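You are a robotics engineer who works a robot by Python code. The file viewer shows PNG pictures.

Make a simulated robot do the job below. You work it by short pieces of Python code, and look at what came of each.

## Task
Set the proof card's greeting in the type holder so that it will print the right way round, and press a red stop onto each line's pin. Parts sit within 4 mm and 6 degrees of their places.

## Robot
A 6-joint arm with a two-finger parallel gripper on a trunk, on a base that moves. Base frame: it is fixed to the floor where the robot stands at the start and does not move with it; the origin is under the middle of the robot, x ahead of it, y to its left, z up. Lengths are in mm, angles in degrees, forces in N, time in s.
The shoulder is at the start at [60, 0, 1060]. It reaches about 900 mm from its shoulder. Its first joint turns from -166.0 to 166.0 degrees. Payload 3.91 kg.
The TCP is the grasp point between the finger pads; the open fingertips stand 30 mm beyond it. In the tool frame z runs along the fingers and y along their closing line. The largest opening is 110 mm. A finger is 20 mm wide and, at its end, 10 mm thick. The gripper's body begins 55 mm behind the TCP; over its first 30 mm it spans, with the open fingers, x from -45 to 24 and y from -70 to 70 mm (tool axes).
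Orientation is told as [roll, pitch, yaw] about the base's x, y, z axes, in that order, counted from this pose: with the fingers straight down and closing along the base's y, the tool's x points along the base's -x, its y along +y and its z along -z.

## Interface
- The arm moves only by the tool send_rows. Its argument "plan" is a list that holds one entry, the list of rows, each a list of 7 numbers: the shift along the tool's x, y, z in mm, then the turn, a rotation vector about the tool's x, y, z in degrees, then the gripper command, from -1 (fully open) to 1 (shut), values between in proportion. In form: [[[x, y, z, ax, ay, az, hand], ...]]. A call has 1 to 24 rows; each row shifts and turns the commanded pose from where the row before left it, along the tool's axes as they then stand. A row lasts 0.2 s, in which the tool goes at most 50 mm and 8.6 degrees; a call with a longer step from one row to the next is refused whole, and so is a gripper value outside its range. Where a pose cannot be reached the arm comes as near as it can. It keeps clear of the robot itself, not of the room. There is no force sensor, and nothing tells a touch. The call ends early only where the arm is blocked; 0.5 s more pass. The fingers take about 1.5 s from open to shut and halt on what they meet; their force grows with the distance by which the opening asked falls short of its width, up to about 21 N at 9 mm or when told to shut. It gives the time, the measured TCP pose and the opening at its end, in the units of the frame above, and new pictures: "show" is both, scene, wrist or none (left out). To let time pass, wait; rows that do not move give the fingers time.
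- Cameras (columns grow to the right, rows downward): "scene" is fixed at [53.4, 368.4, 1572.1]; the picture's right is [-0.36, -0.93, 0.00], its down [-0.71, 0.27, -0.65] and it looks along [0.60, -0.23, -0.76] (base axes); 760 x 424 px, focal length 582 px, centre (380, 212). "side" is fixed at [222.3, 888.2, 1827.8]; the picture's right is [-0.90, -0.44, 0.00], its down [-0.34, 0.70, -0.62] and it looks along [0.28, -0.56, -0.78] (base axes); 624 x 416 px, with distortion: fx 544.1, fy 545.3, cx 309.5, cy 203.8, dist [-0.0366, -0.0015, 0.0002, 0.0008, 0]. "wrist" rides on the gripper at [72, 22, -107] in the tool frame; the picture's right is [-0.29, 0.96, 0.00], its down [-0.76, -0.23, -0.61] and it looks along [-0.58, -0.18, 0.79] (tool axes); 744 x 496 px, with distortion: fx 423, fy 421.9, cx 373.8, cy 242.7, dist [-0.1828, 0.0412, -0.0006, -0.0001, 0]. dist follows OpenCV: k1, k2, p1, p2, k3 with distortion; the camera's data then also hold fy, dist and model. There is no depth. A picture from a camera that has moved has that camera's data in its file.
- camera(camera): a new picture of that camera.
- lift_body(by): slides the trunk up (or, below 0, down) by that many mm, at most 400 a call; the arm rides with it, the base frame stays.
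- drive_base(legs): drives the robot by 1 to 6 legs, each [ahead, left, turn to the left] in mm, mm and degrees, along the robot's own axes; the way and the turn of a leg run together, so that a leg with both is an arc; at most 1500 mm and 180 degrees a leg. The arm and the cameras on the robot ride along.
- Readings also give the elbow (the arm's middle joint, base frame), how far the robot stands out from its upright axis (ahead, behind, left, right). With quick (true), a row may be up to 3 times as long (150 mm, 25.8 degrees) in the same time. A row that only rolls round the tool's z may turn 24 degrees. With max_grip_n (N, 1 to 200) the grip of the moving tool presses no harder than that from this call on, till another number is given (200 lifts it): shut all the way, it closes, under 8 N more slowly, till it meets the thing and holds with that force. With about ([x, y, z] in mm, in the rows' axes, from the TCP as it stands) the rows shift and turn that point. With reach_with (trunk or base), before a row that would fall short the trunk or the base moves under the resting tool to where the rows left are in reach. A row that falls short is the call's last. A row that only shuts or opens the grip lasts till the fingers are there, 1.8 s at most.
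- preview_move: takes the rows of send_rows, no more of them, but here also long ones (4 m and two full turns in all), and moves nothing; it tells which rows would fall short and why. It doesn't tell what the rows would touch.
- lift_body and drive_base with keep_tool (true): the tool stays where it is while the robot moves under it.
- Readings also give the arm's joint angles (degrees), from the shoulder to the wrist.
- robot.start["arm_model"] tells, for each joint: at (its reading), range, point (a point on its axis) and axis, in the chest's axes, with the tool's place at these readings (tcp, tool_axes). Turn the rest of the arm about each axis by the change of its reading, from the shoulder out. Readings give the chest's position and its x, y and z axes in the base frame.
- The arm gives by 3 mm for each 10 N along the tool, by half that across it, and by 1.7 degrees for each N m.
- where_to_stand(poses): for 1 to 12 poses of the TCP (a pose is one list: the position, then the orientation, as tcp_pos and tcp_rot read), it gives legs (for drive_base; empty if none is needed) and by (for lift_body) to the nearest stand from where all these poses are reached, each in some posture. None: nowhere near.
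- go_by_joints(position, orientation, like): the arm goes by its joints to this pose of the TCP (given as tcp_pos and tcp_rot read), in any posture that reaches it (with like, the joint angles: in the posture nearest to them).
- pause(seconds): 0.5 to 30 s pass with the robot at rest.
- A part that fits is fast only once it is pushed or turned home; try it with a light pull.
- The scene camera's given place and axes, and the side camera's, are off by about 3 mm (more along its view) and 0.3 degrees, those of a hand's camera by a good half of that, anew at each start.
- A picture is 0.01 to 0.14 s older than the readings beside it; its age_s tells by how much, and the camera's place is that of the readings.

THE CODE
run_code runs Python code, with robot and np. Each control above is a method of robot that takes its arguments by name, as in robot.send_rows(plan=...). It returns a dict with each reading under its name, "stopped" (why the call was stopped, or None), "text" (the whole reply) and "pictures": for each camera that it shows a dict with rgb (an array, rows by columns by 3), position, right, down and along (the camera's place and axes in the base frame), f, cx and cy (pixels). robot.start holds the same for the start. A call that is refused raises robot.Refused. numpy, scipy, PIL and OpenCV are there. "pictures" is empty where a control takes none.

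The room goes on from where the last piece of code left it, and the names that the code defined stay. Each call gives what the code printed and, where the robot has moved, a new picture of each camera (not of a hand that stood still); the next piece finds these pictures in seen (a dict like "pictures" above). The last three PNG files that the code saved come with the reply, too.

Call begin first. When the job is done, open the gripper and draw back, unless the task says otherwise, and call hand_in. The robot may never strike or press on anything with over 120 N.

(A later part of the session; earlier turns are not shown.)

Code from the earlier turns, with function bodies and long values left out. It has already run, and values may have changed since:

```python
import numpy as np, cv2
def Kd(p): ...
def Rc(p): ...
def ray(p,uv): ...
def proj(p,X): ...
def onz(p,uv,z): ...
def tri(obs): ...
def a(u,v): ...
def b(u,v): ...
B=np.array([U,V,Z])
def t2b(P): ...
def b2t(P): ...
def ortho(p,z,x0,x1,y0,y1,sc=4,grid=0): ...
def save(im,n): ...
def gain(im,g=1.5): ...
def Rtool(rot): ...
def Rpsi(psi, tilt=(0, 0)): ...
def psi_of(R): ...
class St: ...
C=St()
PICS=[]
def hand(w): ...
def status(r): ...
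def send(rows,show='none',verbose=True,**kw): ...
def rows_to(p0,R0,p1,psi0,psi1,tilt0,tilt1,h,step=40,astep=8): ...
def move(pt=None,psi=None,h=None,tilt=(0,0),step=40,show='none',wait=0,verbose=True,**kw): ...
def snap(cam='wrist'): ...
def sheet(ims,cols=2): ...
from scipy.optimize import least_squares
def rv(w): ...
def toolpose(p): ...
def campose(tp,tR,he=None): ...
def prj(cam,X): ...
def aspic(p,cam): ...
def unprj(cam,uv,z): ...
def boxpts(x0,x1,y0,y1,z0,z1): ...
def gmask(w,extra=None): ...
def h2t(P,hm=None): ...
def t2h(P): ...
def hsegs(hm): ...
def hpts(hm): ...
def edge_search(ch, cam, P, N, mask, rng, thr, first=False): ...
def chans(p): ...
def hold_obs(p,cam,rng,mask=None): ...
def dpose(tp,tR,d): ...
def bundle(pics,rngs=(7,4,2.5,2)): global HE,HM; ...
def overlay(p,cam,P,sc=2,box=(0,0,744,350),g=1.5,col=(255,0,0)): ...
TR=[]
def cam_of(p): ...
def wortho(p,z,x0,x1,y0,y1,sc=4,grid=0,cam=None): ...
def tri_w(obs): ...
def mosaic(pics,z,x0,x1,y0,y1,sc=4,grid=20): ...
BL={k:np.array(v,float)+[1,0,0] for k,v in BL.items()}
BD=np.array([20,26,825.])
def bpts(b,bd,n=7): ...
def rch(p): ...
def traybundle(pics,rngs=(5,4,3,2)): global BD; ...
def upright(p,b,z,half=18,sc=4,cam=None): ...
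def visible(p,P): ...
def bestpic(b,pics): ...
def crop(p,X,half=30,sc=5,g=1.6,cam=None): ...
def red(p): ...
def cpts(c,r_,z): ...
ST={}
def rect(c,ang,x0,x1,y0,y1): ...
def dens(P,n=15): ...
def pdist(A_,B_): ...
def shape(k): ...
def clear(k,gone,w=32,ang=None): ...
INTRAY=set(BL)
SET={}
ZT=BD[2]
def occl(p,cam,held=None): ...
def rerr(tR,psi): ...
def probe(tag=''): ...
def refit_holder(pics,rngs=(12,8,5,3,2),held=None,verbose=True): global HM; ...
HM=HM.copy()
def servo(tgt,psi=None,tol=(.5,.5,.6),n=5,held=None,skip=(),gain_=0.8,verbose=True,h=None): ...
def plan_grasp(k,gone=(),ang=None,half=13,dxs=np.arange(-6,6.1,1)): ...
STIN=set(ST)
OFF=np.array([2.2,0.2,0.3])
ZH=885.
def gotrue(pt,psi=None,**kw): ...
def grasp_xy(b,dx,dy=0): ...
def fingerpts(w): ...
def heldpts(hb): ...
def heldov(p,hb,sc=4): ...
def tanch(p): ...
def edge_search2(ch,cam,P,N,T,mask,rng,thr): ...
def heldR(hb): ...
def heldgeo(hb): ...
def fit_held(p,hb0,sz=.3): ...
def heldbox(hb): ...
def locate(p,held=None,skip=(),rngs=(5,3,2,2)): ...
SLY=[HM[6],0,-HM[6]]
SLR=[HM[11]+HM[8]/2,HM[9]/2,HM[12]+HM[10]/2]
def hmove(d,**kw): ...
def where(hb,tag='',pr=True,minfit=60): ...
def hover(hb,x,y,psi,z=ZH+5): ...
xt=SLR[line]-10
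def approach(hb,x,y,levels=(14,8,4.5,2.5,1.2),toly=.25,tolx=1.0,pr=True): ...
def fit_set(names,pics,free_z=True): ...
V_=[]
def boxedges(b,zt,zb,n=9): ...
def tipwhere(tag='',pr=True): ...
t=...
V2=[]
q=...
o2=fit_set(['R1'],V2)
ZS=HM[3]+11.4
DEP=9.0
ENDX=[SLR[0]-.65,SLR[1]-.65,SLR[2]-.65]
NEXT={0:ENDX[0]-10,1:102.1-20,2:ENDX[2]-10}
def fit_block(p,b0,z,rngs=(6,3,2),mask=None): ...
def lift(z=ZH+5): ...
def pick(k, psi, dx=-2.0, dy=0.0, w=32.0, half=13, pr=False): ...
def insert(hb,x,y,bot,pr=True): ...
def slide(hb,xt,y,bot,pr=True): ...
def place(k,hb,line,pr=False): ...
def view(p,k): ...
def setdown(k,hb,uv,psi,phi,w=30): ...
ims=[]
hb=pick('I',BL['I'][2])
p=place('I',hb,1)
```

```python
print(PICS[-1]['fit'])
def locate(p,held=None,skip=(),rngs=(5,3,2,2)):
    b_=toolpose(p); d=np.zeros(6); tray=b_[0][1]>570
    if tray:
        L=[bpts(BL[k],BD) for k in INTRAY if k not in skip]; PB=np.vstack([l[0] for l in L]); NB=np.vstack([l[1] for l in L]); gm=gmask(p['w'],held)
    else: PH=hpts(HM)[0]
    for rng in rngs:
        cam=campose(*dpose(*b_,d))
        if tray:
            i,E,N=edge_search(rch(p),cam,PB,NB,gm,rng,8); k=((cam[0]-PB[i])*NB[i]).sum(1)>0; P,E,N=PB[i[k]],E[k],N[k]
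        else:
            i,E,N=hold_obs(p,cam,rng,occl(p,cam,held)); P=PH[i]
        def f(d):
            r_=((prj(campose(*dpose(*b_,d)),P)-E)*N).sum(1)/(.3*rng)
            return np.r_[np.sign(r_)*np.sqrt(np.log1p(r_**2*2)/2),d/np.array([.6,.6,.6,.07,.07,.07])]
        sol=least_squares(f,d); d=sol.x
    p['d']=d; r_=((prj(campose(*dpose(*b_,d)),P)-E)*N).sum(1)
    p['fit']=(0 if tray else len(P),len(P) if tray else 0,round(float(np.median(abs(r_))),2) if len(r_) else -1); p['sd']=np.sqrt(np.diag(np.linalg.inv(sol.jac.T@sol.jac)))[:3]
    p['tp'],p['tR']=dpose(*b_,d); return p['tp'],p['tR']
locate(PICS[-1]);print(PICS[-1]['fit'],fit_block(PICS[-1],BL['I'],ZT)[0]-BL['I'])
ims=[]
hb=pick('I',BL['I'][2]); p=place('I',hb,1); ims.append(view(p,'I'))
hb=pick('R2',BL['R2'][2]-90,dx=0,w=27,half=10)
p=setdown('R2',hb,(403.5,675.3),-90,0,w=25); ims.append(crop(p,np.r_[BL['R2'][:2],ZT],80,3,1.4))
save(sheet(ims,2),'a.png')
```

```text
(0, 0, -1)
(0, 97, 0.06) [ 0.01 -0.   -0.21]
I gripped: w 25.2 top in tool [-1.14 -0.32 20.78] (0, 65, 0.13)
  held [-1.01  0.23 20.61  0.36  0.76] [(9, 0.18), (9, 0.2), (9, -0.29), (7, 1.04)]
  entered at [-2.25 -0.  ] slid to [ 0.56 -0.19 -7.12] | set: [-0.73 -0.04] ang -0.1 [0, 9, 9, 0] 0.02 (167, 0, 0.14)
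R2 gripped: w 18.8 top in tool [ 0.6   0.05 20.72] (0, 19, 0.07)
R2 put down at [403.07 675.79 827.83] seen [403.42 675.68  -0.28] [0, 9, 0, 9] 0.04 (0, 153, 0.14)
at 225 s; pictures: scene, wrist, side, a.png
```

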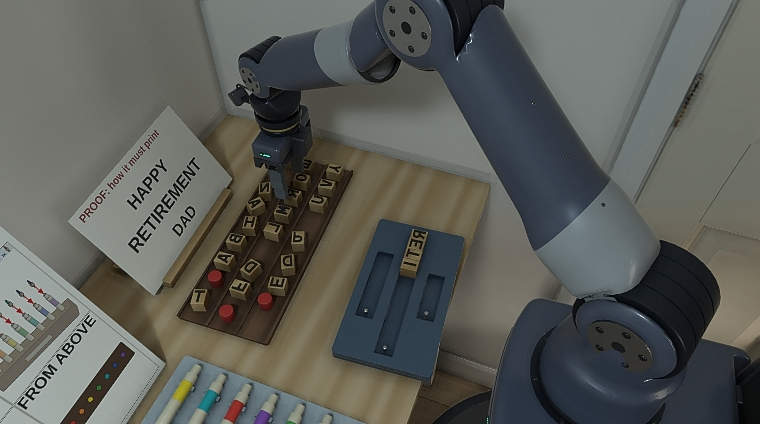

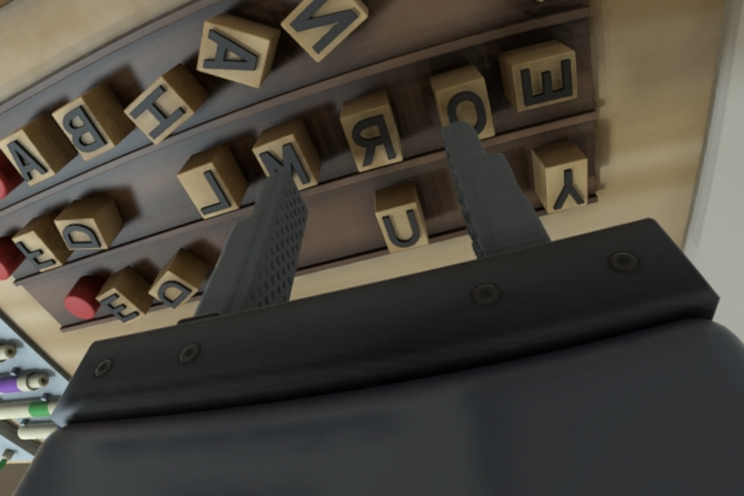

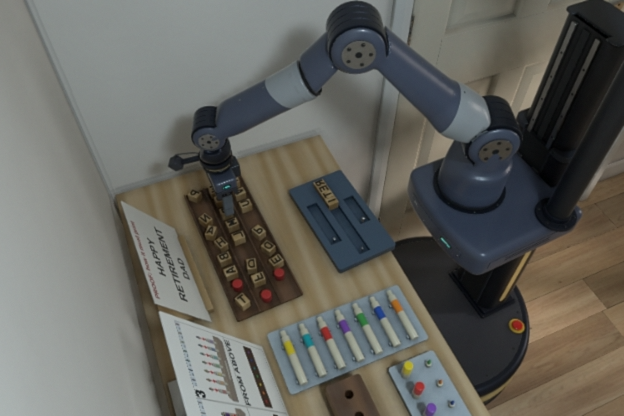

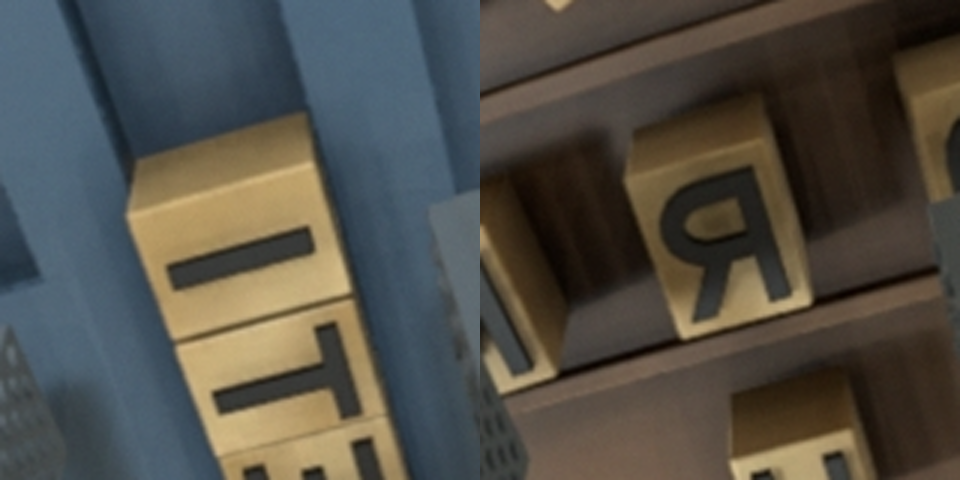

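```python
ims=[]
for k in ('R2','E3','M'):
    hb=pick(k,BL[k][2]); p=place(k,hb,1); ims.append(view(p,k))
save(sheet(ims,3),'a.png')
```

```text
R2 gripped: w 25.3 top in tool [-1.21 -0.34 20.02] (0, 62, 0.05)
  held [-1.11  0.26 19.93  0.33  0.55] [(9, 0.13), (9, 0.69), (9, -0.32), (3, 1.57)]
  entered at [-2.86 -0.21] slid to [ 0.09  0.21 -7.64] | set: [-0.81  0.19] ang 0.2 [0, 9, 9, 0] 0.03 (176, 0, 0.13)
E3 gripped: w 25.1 top in tool [-1.14  0.38 21.03] (0, 50, 0.08)
  held [-0.78  0.04 20.96 -0.12  0.54] [(9, 0.13), (9, 0.22), (9, -0.2), (3, 1.59)]
  entered at [-2.32 -0.23] slid to [ 0.13  0.01 -8.29] | set: [-1.36 -0.01] ang 0.1 [0, 9, 9, 0] 0.03 (173, 0, 0.11)
M gripped: w 25.1 top in tool [-1.74  0.53 20.56] (0, 60, 0.15)
  held [-1.71  0.19 20.43  0.23  0.73] [(9, 0.25), (9, 0.4), (9, -0.37), (6, 1.57)]
  entered at [-2.57 -0.21] slid to [-0.32  0.2  -7.88] | set: [-0.83 -0.08] ang 0.4 [0, 9, 8, 0] 0.03 (169, 0, 0.11)
at 294 s; pictures: scene, wrist, side, a.png
```

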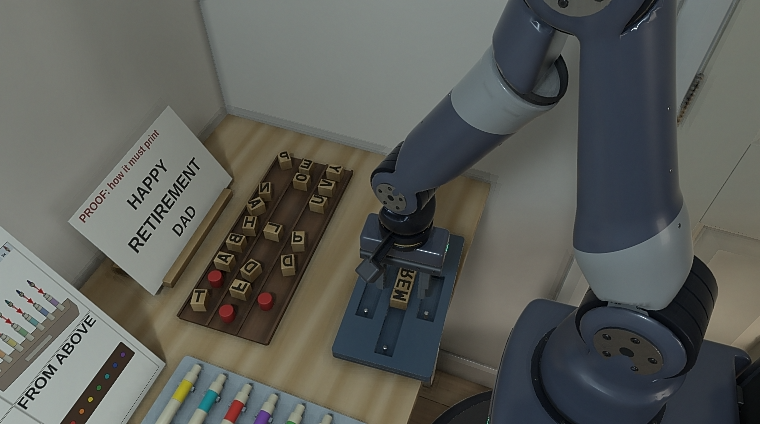

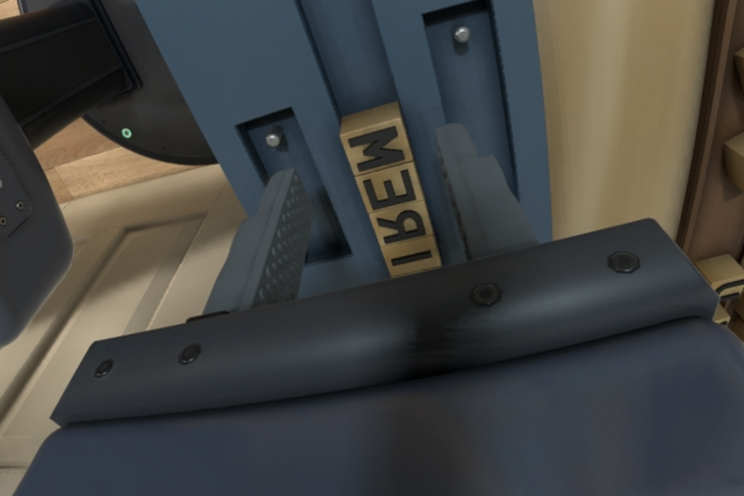

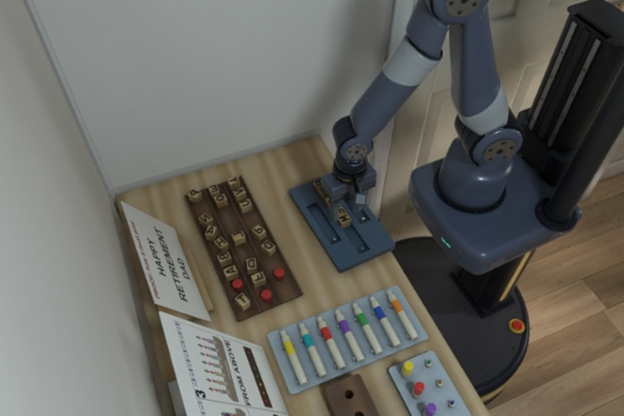

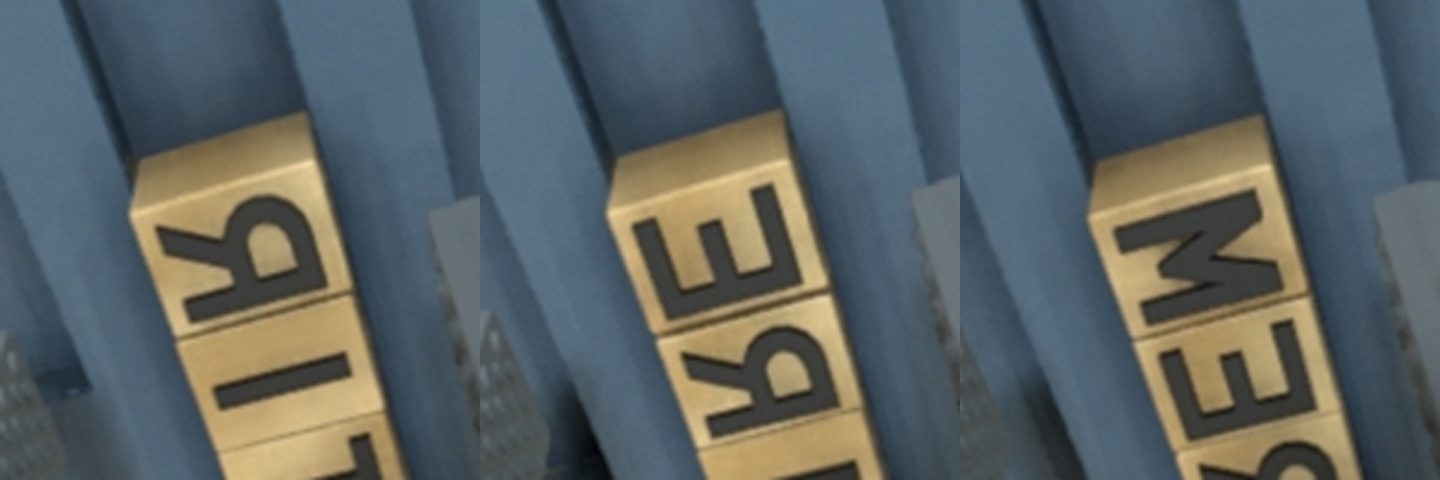

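```python
ims=[]
hb=pick('E2',BL['E2'][2]+90,dx=0.5,w=27,half=10)
p=setdown('E2',hb,(395,675.3),90,0,w=26); ims.append(crop(p,np.r_[BL['E2'][:2],ZT],80,3,1.4))
hb=pick('E2',BL['E2'][2]); p=place('E2',hb,1); ims.append(view(p,'E2'))
save(sheet(ims,3),'a.png')
for k in ('A2','N','H','D1'):
    print(k,'short',[(a_,int(b_),c_,d_) for a_,b_,c_,d_ in plan_grasp(k,ang=BL[k][2]+90,half=10,dxs=np.arange(-4,4.1,2))])
    print(k,'long',[(a_,int(b_),c_,d_) for a_,b_,c_,d_ in plan_grasp(k,dxs=np.arange(-4,4.1,2))])
# is there any top/bottom difference in H and N?
def avgup(k):
    L=[upright(p,BL[k],ZT+1.5,14,12).astype(float) for p in TR if visible(p,bpts(BL[k],BD)[0])]; return gain(np.mean(L,0),1.4)
save(sheet([m for k in ('H','N') for m in (avgup(k),avgup(k)[::-1,::-1])],4),'b.png')
```

```text
E2 gripped: w 18.9 top in tool [-0.33  0.2  20.09] (0, 64, 0.07)
E2 put down at [395.64 674.17 826.91] seen [396.14 674.73  -0.56] [9, 0, 9, 0] 0.04 (0, 115, 0.09)
block differs E2 [-0.99  0.03 -0.99] [0, 9, 8, 0] 0.03
Traceback (most recent call last):
  File "code32", line 5, in <module>
    hb=pick('E2',BL['E2'][2]); p=place('E2',hb,1); ims.append(view(p,'E2'))
  File "code28", line 21, in pick
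    if np.hypot(*(x-c)[:2])>.7 or abs(x[2]-c[2])>1.5 or med>.3 or sum(ns)<12: print('block differs',k,x-c,ns,med); raise RuntimeError('block moved')
                                                                                                                   ^^^^^^^^^^^^^^^^^^^^^^^^^^^^^^^^^
RuntimeError: block moved
at 314 s; pictures: scene, wrist, side
```

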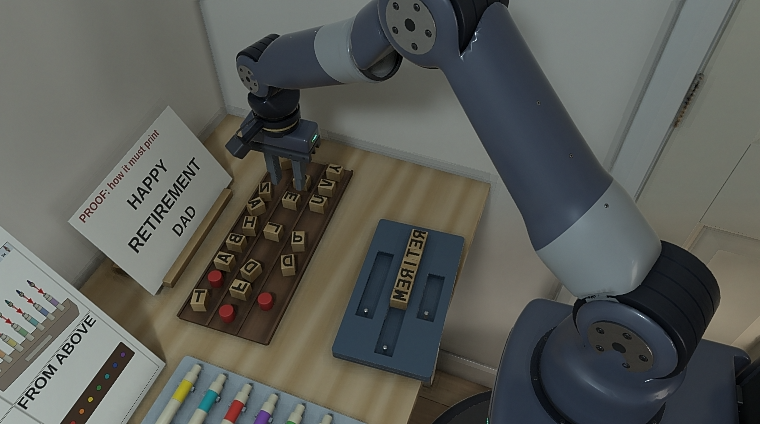

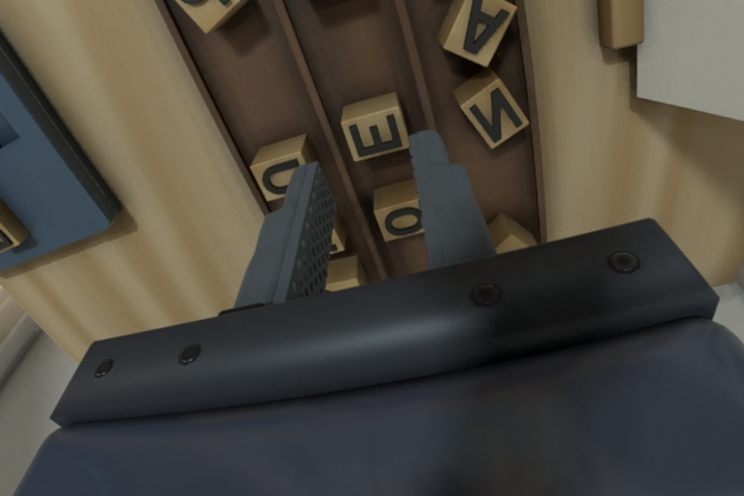

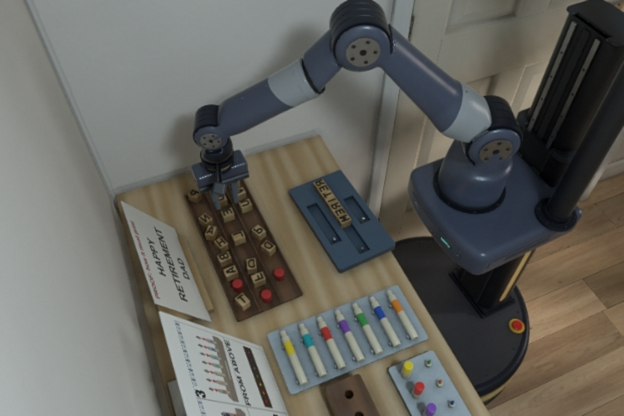

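```python
def remeasure(k,psi=None):
    lift(); b_=BL[k]; gotrue([b_[0],b_[1],ZH],b_[2] if psi is None else psi,h=hand(50),wait=2,verbose=False)
    p=snap(); locate(p,skip=(k,)); x,ns,med=fit_block(p,b_,ZT); print(k,'remeasured',x,x-b_,ns,med,p['fit']); 
    if np.hypot(*(x-b_)[:2])>2.5 or sum(ns)<12: raise RuntimeError('odd')
    BL[k]=x
remeasure('E2')
hb=pick('E2',BL['E2'][2]); p=place('E2',hb,1); ims.append(view(p,'E2'))
save(sheet(ims,2),'a.png')
for k in ('A2','N','H','D1'):
    print(k,'short',[(a_,int(b_),c_,d_) for a_,b_,c_,d_ in plan_grasp(k,ang=BL[k][2]+90,half=10,dxs=np.arange(-4,4.1,2))])
    print(k,'long',[(a_,int(b_),c_,d_) for a_,b_,c_,d_ in plan_grasp(k,dxs=np.arange(-4,4.1,2))])
def avgup(k):
    L=[upright(p,BL[k],ZT+1.5,14,12).astype(float) for p in TR if visible(p,bpts(BL[k],BD)[0])]; return gain(np.mean(L,0),1.4)
save(sheet([m for k in ('H','N') for m in (avgup(k),avgup(k)[::-1,::-1])],4),'b.png')
```

```text
E2 remeasured [396.06 674.63  -0.21] [-0.08 -0.1   0.35] [0, 9, 9, 0] 0.03 (0, 53, 0.08)
E2 gripped: w 25.2 top in tool [-2.9  -0.27 21.91] (0, 52, 0.07)
  held [-2.77  0.23 21.8   0.15  0.65] [(9, 0.21), (9, 0.62), (9, -0.24), (5, 1.52)]
  entered at [-3.7  -0.16] slid to [ 0.14 -0.05 -7.52] | set: [-0.63  0.03] ang -0.1 [0, 9, 2, 0] 0.02 (148, 0, 0.13)
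A2 short [(2.3, -4, 2.5, 3.5), (3, -2, 3, 3.5), (3.5, 0, 3.5, 3.5), (2.8, 2, 3.5, 3), (0.8, 4, 3.5, 2.5)]
A2 long [(-2.3, -4, 3.5, 1), (-0.6, -2, 3.5, 1), (1, 0, 3.5, 1), (2.2, 2, 3.5, 2.5), (2.3, 4, 2.5, 3.5)]
N short [(3.5, -4, 3.5, 3.5), (3.5, -2, 3.5, 3.5), (3.5, 0, 3.5, 3.5), (3.5, 2, 3.5, 3.5), (3.5, 4, 3.5, 3.5)]
N long [(-4.1, -4, 2.5, 3.5), (-3.6, -2, 1.5, 3.5), (-3.3, 0, 1, 3.5), (-1.9, 2, 1, 3.5), (-0.2, 4, 1, 3.5)]
H short [(2.7, -4, 3, 3.5), (3, -2, 3, 3.5), (3.2, 0, 3.5, 3.5), (3.5, 2, 3.5, 3.5), (3.5, 4, 3.5, 3.5)]
H long [(1.3, -4, 1.5, 1.5), (1.3, -2, 1.5, 1.5), (1.3, 0, 2, 1.5), (1.3, 2, 2, 1.5), (1.3, 4, 2.5, 1.5)]
D1 short [(3.5, -4, 3.5, 3.5), (3.5, -2, 3.5, 3.5), (3.5, 0, 3.5, 3.5), (3.5, 2, 3.5, 3.5), (3.5, 4, 3.5, 3.5)]
D1 long [(1.7, -4, 2, 3.5), (1.5, -2, 1.5, 3.5), (1.1, 0, 1.5, 3.5), (1, 2, 1, 3.5), (0.6, 4, 1, 3.5)]
at 334 s; pictures: scene, wrist, side, a.png, b.png
```

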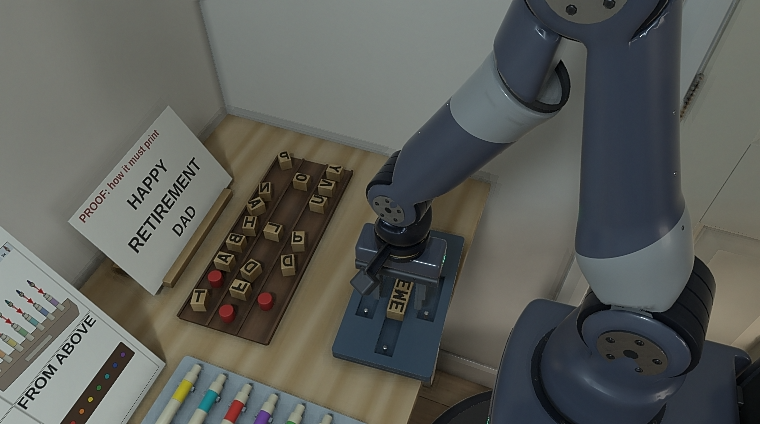

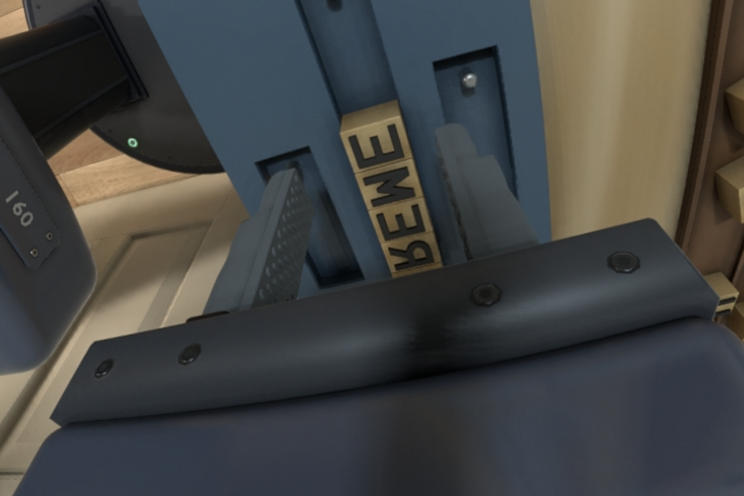

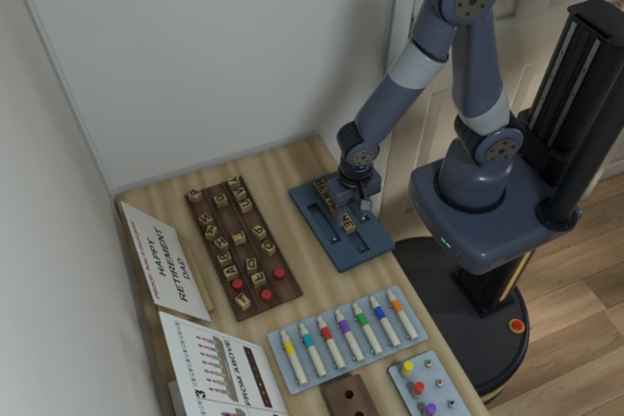

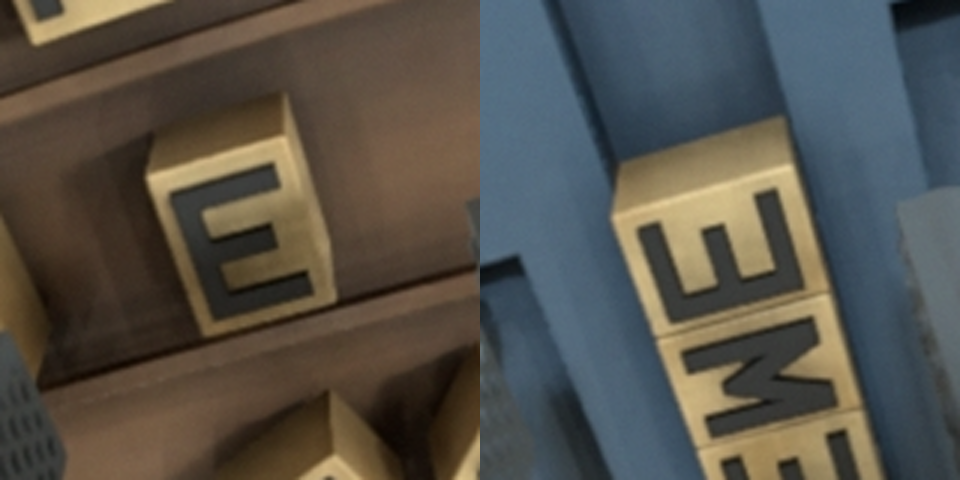

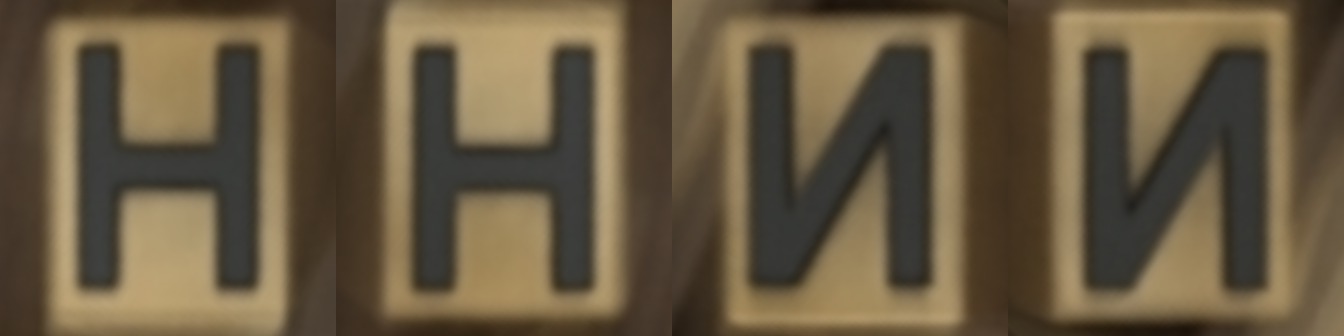

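```python
ims=[]
hb=pick('A2',BL['A2'][2]+90,dx=0,w=27,half=10)
p=setdown('A2',hb,(385,675.3),90,0,w=26); ims.append(crop(p,np.r_[BL['A2'][:2],ZT],80,3,1.4))
remeasure('A2')
print(clear('N',set(BL)-INTRAY,33))
hb=pick('N',BL['N'][2]); p=place('N',hb,1); ims.append(view(p,'N'))
hb=pick('T1',BL['T1'][2],dx=-2.5,dy=-.3); p=place('T1',hb,1); ims.append(view(p,'T1'))
save(sheet(ims,3),'a.png')
```

```text
A2 gripped: w 18.9 top in tool [-0.51  0.29 20.34] (0, 67, 0.11)
A2 put down at [384.81 676.11 827.53] seen [385.58 675.84  -0.83] [9, 0, 9, 0] 0.08 (0, 108, 0.09)
A2 remeasured [385.42 675.78  -0.33] [-0.15 -0.06  0.51] [0, 9, 9, 0] 0.06 (0, 40, 0.12)
[(17.7, 'A2'), (38.5, 'O')]
N gripped: w 25.0 top in tool [-1.98  0.8  20.04] (0, 45, 0.09)
  held [-1.68  0.15 19.87  0.34  0.92] [(9, 0.42), (9, 0.18), (9, -0.31), (7, 1.31)]
  entered at [-2.8   0.01] slid to [ 0.2   0.07 -6.95] | set: [-1.03 -0.09] ang 0.3 [0, 9, 9, 0] 0.03 (121, 0, 0.13)
T1 gripped: w 25.0 top in tool [-2.64  0.39 21.11] (0, 12, 0.05)
  held [-3.72  0.07 20.94 -0.01  0.76] [(9, 1.19), (9, 0.11), (9, -0.07), (9, 0.24)]
  entered at [-2.88 -0.09] slid to [ 0.35 -0.1  -7.07] | set: [-0.91 -0.01] ang 0.2 [0, 9, 9, 0] 0.03 (78, 0, 0.09)
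at 396 s; pictures: scene, wrist, side, a.png
```

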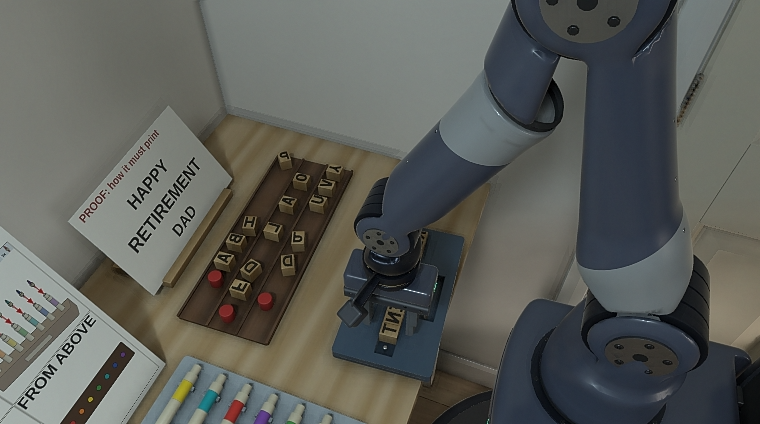

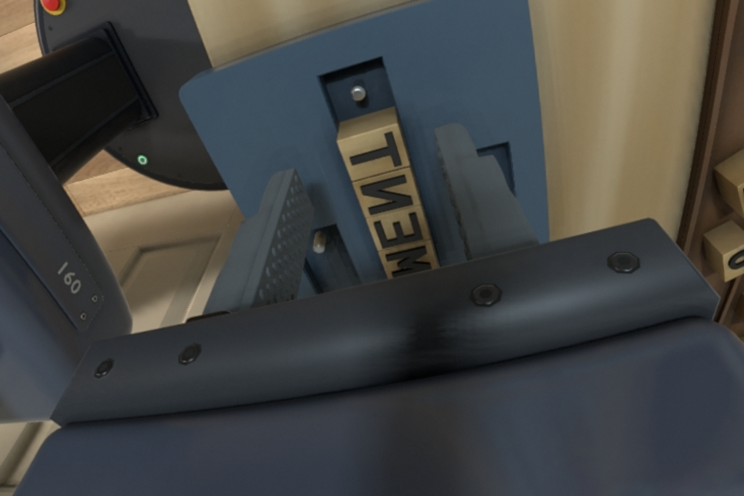

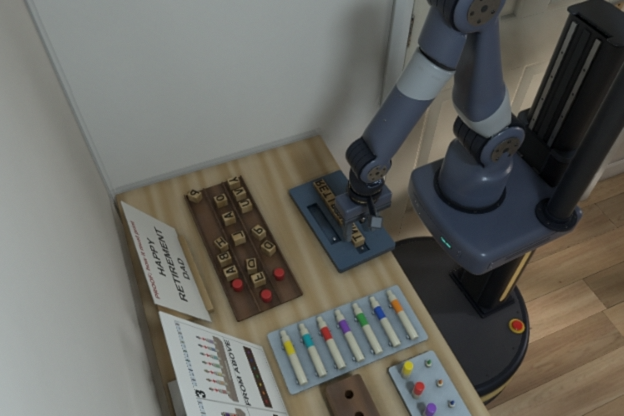

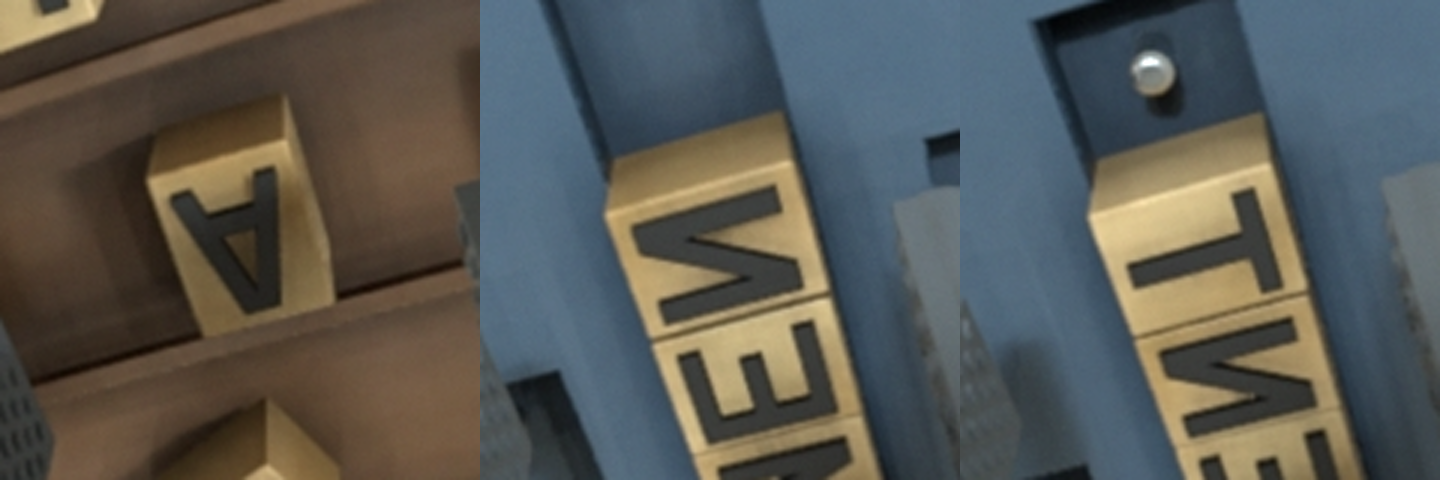

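```python
ims=[]
hb=pick('H',BL['H'][2]+90,dx=1,w=27,half=10)
p=setdown('H',hb,(364,627.3),90,0,w=26)
remeasure('H')
for k in ('H','A2','P2'):
    hb=pick(k,BL[k][2]); p=place(k,hb,0); ims.append(view(p,k))
save(sheet(ims,3),'a.png')
```

```text
H gripped: w 19.0 top in tool [ 0.85  0.   19.62] (0, 55, 0.12)
H put down at [363.06 627.26 826.97] seen [363.3  627.71  -0.3 ] [2, 0, 9, 0] 0.04 (0, 80, 0.08)
H remeasured [363.34 627.69  -0.23] [ 0.04 -0.03  0.07] [0, 9, 9, 0] 0.05 (0, 43, 0.11)
H gripped: w 25.2 top in tool [-2.01 -0.3  20.32] (0, 40, 0.09)
  held [-2.19  0.1  20.16  0.03  0.5 ] [(9, 1.52), (9, -0.1), (9, 0.04), (9, 0.11)]
  entered at [-2.21  0.03] slid to [ 1.32 -0.08 -7.6 ] | set: [ 1.37 -0.03] ang 0.2 [0, 9, 9, 0] 0.03 (153, 0, 0.21)
A2 gripped: w 24.9 top in tool [-2.26 -0.58 21.51] (0, 27, 0.18)
  held [-2.78  0.01 21.34  0.07  0.51] [(9, 1.47), (9, -0.08), (9, 0.03), (9, 0.13)]
  entered at [-3.14  0.21] slid to [ 0.86  0.12 -7.65] | set: [-1.16  0.07] ang -0.2 [0, 9, 9, 0] 0.02 (158, 0, 0.19)
P2 gripped: w 25.3 top in tool [-2.21  0.39 21.12] (0, 52, 0.07)
  held [-2.2   0.13 20.93  0.6   0.94] [(9, 0.47), (9, 0.17), (9, -0.12), (7, 0.61)]
  entered at [-3.14 -0.06] slid to [ 0.48  0.13 -7.15] | set: [-0.79  0.22] ang 0.5 [0, 9, 9, 0] 0.02 (149, 0, 0.24)
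at 475 s; pictures: scene, wrist, side, a.png
```

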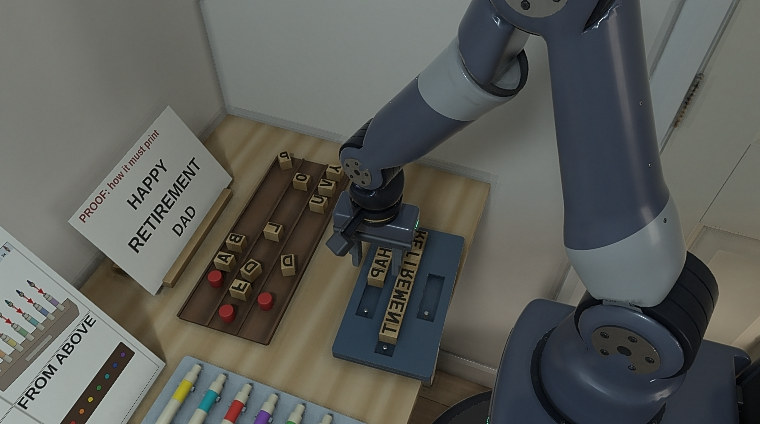

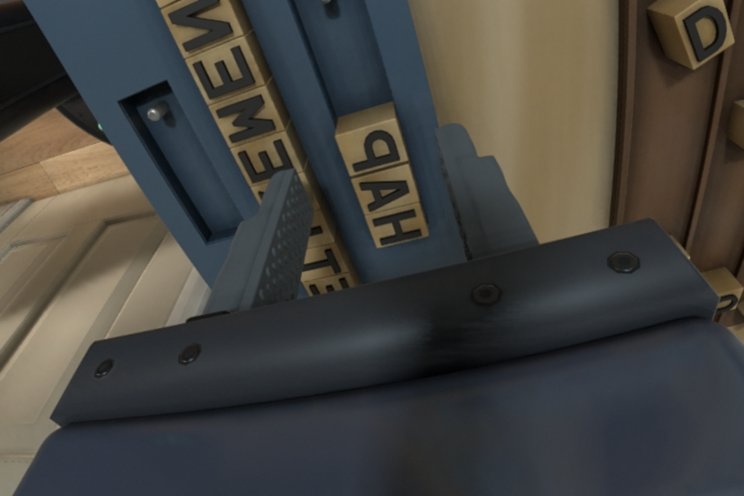

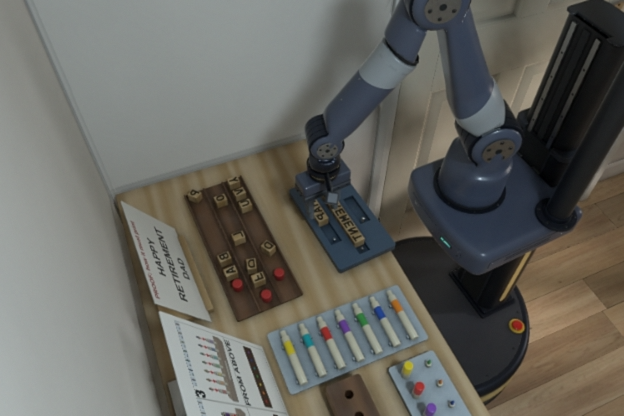

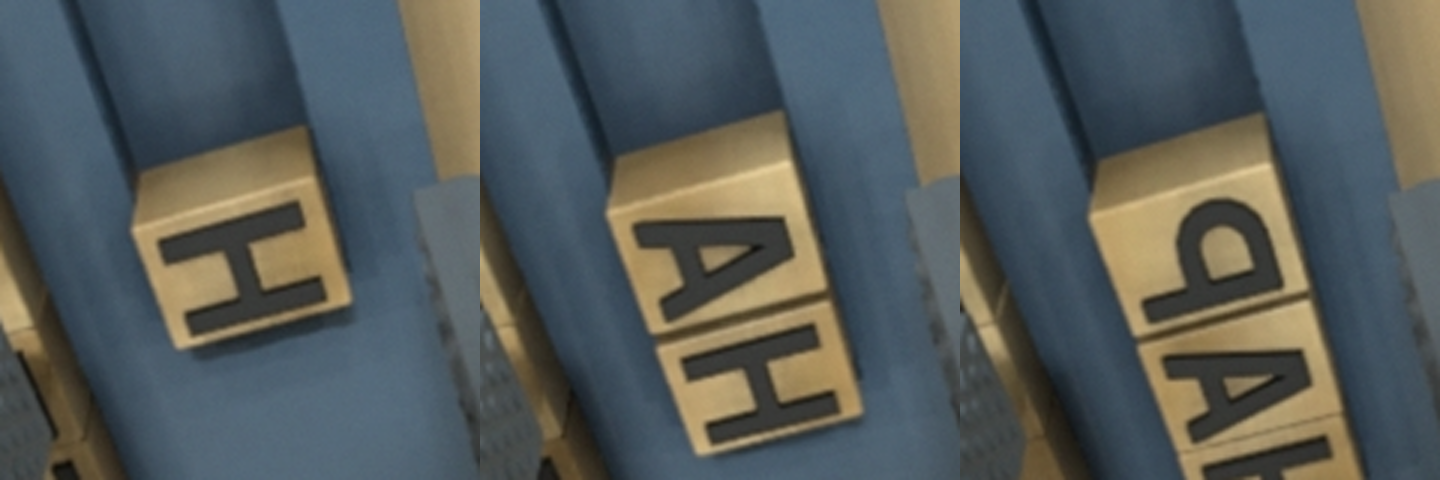

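```python
ims=[]; NEXT[0]+=.6
hb=pick('P1',BL['P1'][2]+180,dx=0)
p=setdown('P1',hb,(385,675.3),180,0,w=32)
remeasure('P1')
hb=pick('P1',BL['P1'][2]); p=place('P1',hb,0); ims.append(view(p,'P1'))
hb=pick('Y',BL['Y'][2]-180,dx=0)
p=setdown('Y',hb,(385,675.3),180,0,w=32)
remeasure('Y')
hb=pick('Y',BL['Y'][2]); p=place('Y',hb,0); ims.append(view(p,'Y'))
save(sheet(ims,2),'a.png')
```

```text
P1 gripped: w 25.3 top in tool [ 0.77  0.26 20.71] (0, 17, 0.07)
P1 put down at [384.46 675.93 827.27] seen [384.19 676.6   -0.09] [9, 0, 0, 9] 0.01 (0, 30, 0.05)
P1 remeasured [384.22 676.63  -0.34] [ 0.03  0.03 -0.26] [0, 9, 9, 0] 0.04 (0, 31, 0.11)
P1 gripped: w 24.9 top in tool [-2.18  0.54 22.  ] (0, 14, 0.08)
  held [-2.13  0.02 21.87  0.28  0.73] [(9, 0.22), (9, 0.25), (9, -0.31), (7, 1.78)]
  entered at [-3.72 -0.21] slid to [ 0.46  0.26 -6.72] | set: [-0.47  0.13] ang 0.2 [0, 9, 9, 0] 0.06 (135, 0, 0.19)
Y gripped: w 24.9 top in tool [ 0.15  0.65 20.49] (0, 26, 0.06)
Y put down at [386.03 674.5  827.34] seen [386.06 674.93  -0.13] [9, 0, 0, 9] 0.01 (0, 31, 0.05)
Y remeasured [386.03 674.94  -0.2 ] [-0.03  0.02 -0.08] [0, 9, 9, 0] 0.02 (0, 30, 0.09)
Y gripped: w 24.9 top in tool [-1.79  0.86 20.44] (0, 13, 0.08)
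  held [-1.74  0.29 20.32  0.14  0.7 ] [(9, 0.17), (9, 0.26), (9, -0.17), (5, 1.1)]
  entered at [-3.31  0.15] slid to [ 0.17  0.16 -7.  ] | set: [-0.54 -0.05] ang 0.0 [0, 9, 9, 0] 0.05 (116, 0, 0.17)
at 563 s; pictures: scene, wrist, side, a.png
```

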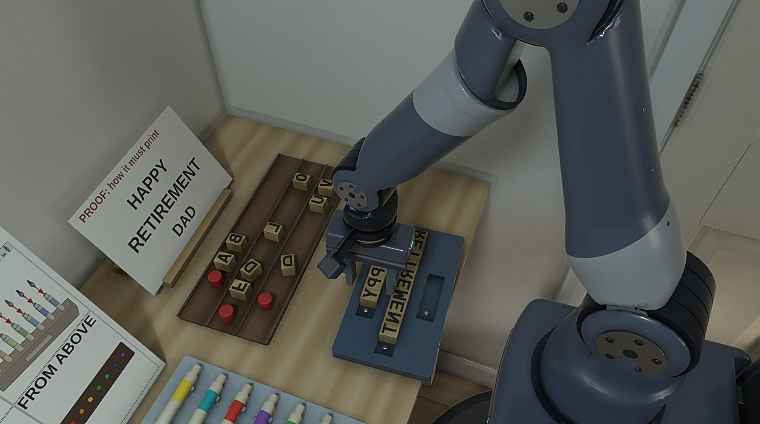

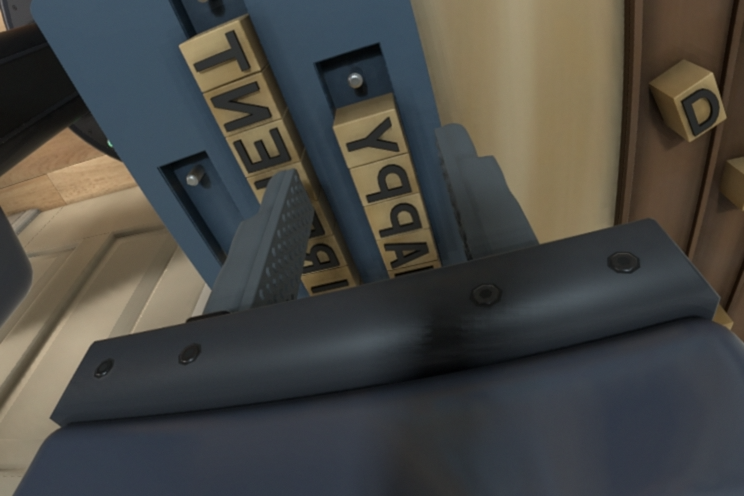

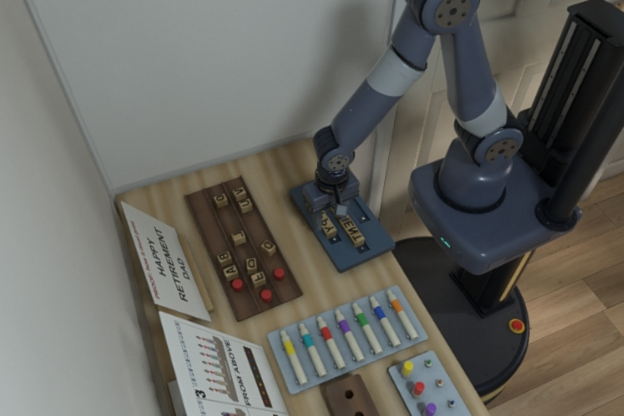

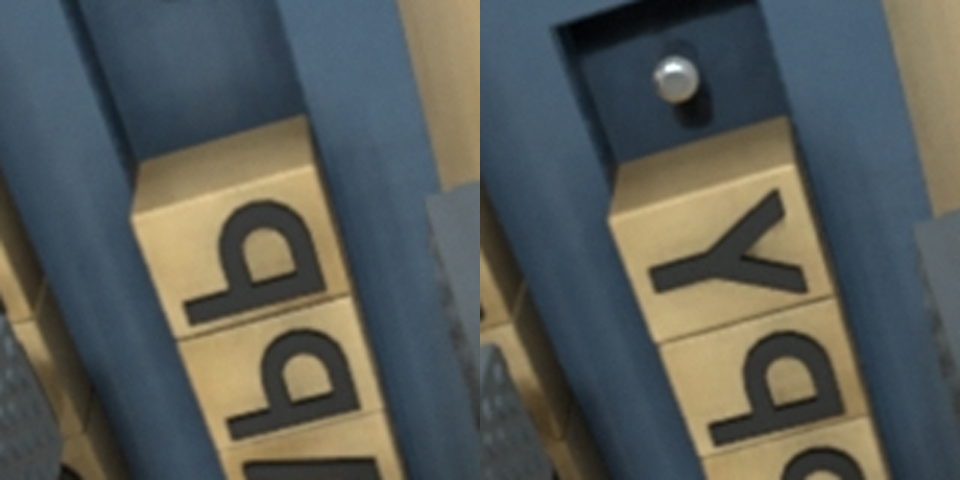

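```python
lift()
rows=[];pp,RR=C.p.copy(),C.R.copy()
for x_,z_ in((31,890),(31,849),(-31,849)):
    q=t2b(np.r_[h2t([x_,SLY[2],0])[:2]-OFF[:2],z_]); rows.append(list(RR.T@(q-pp))+[0,0,0,hand(30)]); pp=q
r=robot.preview_move(plan=[[[float(x) for x in w] for w in rows]]); print(r['text'])
print(C.r['text'])
```

```text
every row is in reach
clock: 563.3
tcp_pos: [500.5, 213.8, 900.1]
tcp_rot: [-0.1, -0.3, -36.7]
gripper_width: 49.9
joint angles: [12.5, 29.2, 0.0, 113.9, -0.4, 36.9, 76.5]
elbow: [363.5, 100.2, 1390.2]
joints allow a turn about the tool's z of: [90.0, -250.0]
trunk travel left (down, up): [-500.0, 90.0]
robot x, y, heading: [209.7, -39.5, 52.0]
stands out: [438.0, 296.0, 296.0, 296.0]
chest position: [209.4, -42.2, 1058.1]
chest axes: [[0.6152, 0.7884, -0.0006], [-0.7884, 0.6152, -0.0003], [0.0001, 0.0006, 1.0]]
at 563 s; pictures: scene, wrist, side
```

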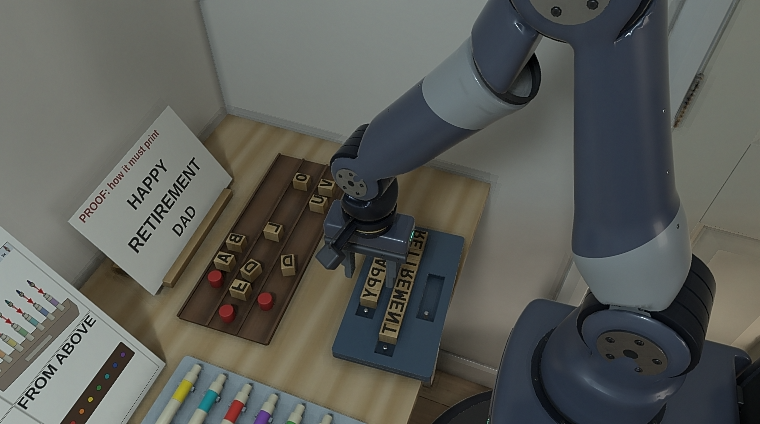

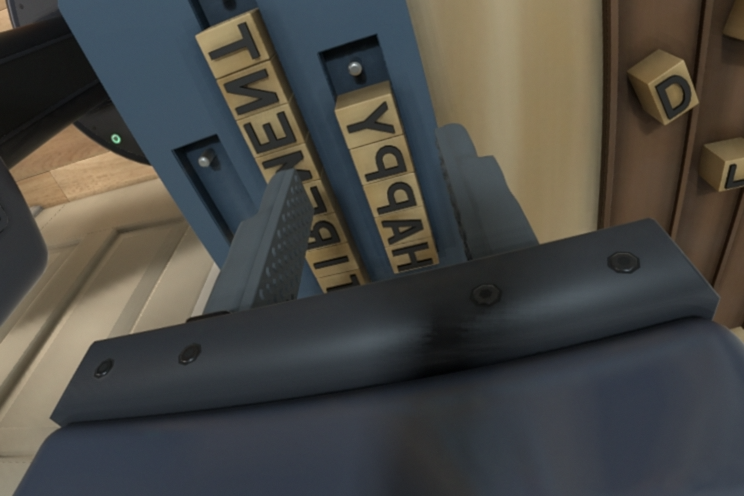

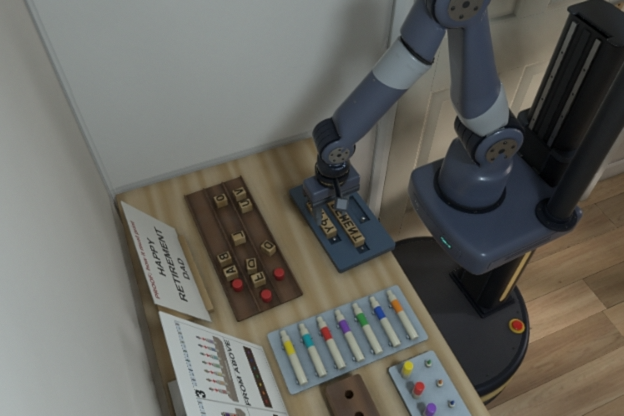

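```python
ims=[]
for k in ('D2','A1'):
    hb=pick(k,BL[k][2]); p=place(k,hb,2,pr=(k=='D2')); ims.append(view(p,k))
save(sheet(ims,2),'a.png')
```

```text
D2 gripped: w 24.9 top in tool [-2.3   0.38 20.56] (0, 45, 0.06)
  hover bot [ 30.06 -43.5   40.78] ang -0.10 (110, 0, 0.1) true-cmd [3.95 0.89 9.65]
  held [-2.86 -0.08 20.39 -0.24  0.69] [(9, 1.54), (9, -0.04), (9, 0.06), (9, 0.14)]
  z15.0 bot [ 27.72 -43.5   16.42] ang 0.01 (90, 0, 0.15) true-cmd [ 3.65  1.26 11.08]
  z8.0 bot [ 26.26 -44.22   7.36] ang -0.00 (83, 0, 0.16) true-cmd [ 2.01  0.75 10.44]
  z4.5 bot [ 28.03 -44.35   4.94] ang -0.06 (82, 0, 0.16) true-cmd [ 2.52  0.41 10.89]
  z2.5 bot [ 27.91 -43.75   2.18] ang -0.02 (82, 0, 0.19) true-cmd [ 2.44  0.64 10.57]
  z1.2 bot [ 28.32 -44.43   1.82] ang -0.05 (81, 0, 0.2) true-cmd [ 2.75  0.09 11.19]
  fine bot [ 28.3  -44.07   0.96] ang -0.02 (79, 0, 0.15) true-cmd [ 2.74  0.07 10.32]
  in bot [ 27.88 -43.96  -0.7 ] ang -0.07 (81, 0, 0.18) true-cmd [ 2.3   0.19 12.02]
  in? bot [ 27.78 -43.75  -1.36] ang -0.08 (81, 0, 0.16) true-cmd [ 2.18  0.3  11.96]
  down bot [ 27.86 -43.89  -6.5 ] ang -0.07 (79, 0, 0.19) true-cmd [ 2.28  0.25 11.76]
  slide bot [ 31.01 -43.68  -7.3 ] ang -0.07 (79, 0, 0.15) true-cmd [ 2.18  0.44 11.26]
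  entered at [-2.53 -0.18] slid to [ 0.18  0.2  -7.3 ] | set: [-0.    0.14] ang 0.2 [0, 9, 0, 0] 0.03 (109, 0, 0.13)
A1 gripped: w 25.2 top in tool [-1.85 -0.19 20.11] (0, 23, 0.05)
  held [-1.95  0.17 19.98 -0.    0.63] [(9, 1.21), (9, 0.14), (9, -0.06), (9, 0.11)]
  entered at [-2.67 -0.24] slid to [ 0.38  0.28 -7.33] | set: [-0.76  0.24] ang 0.1 [0, 9, 9, 0] 0.04 (113, 0, 0.14)
at 602 s; pictures: scene, wrist, side, a.png
```

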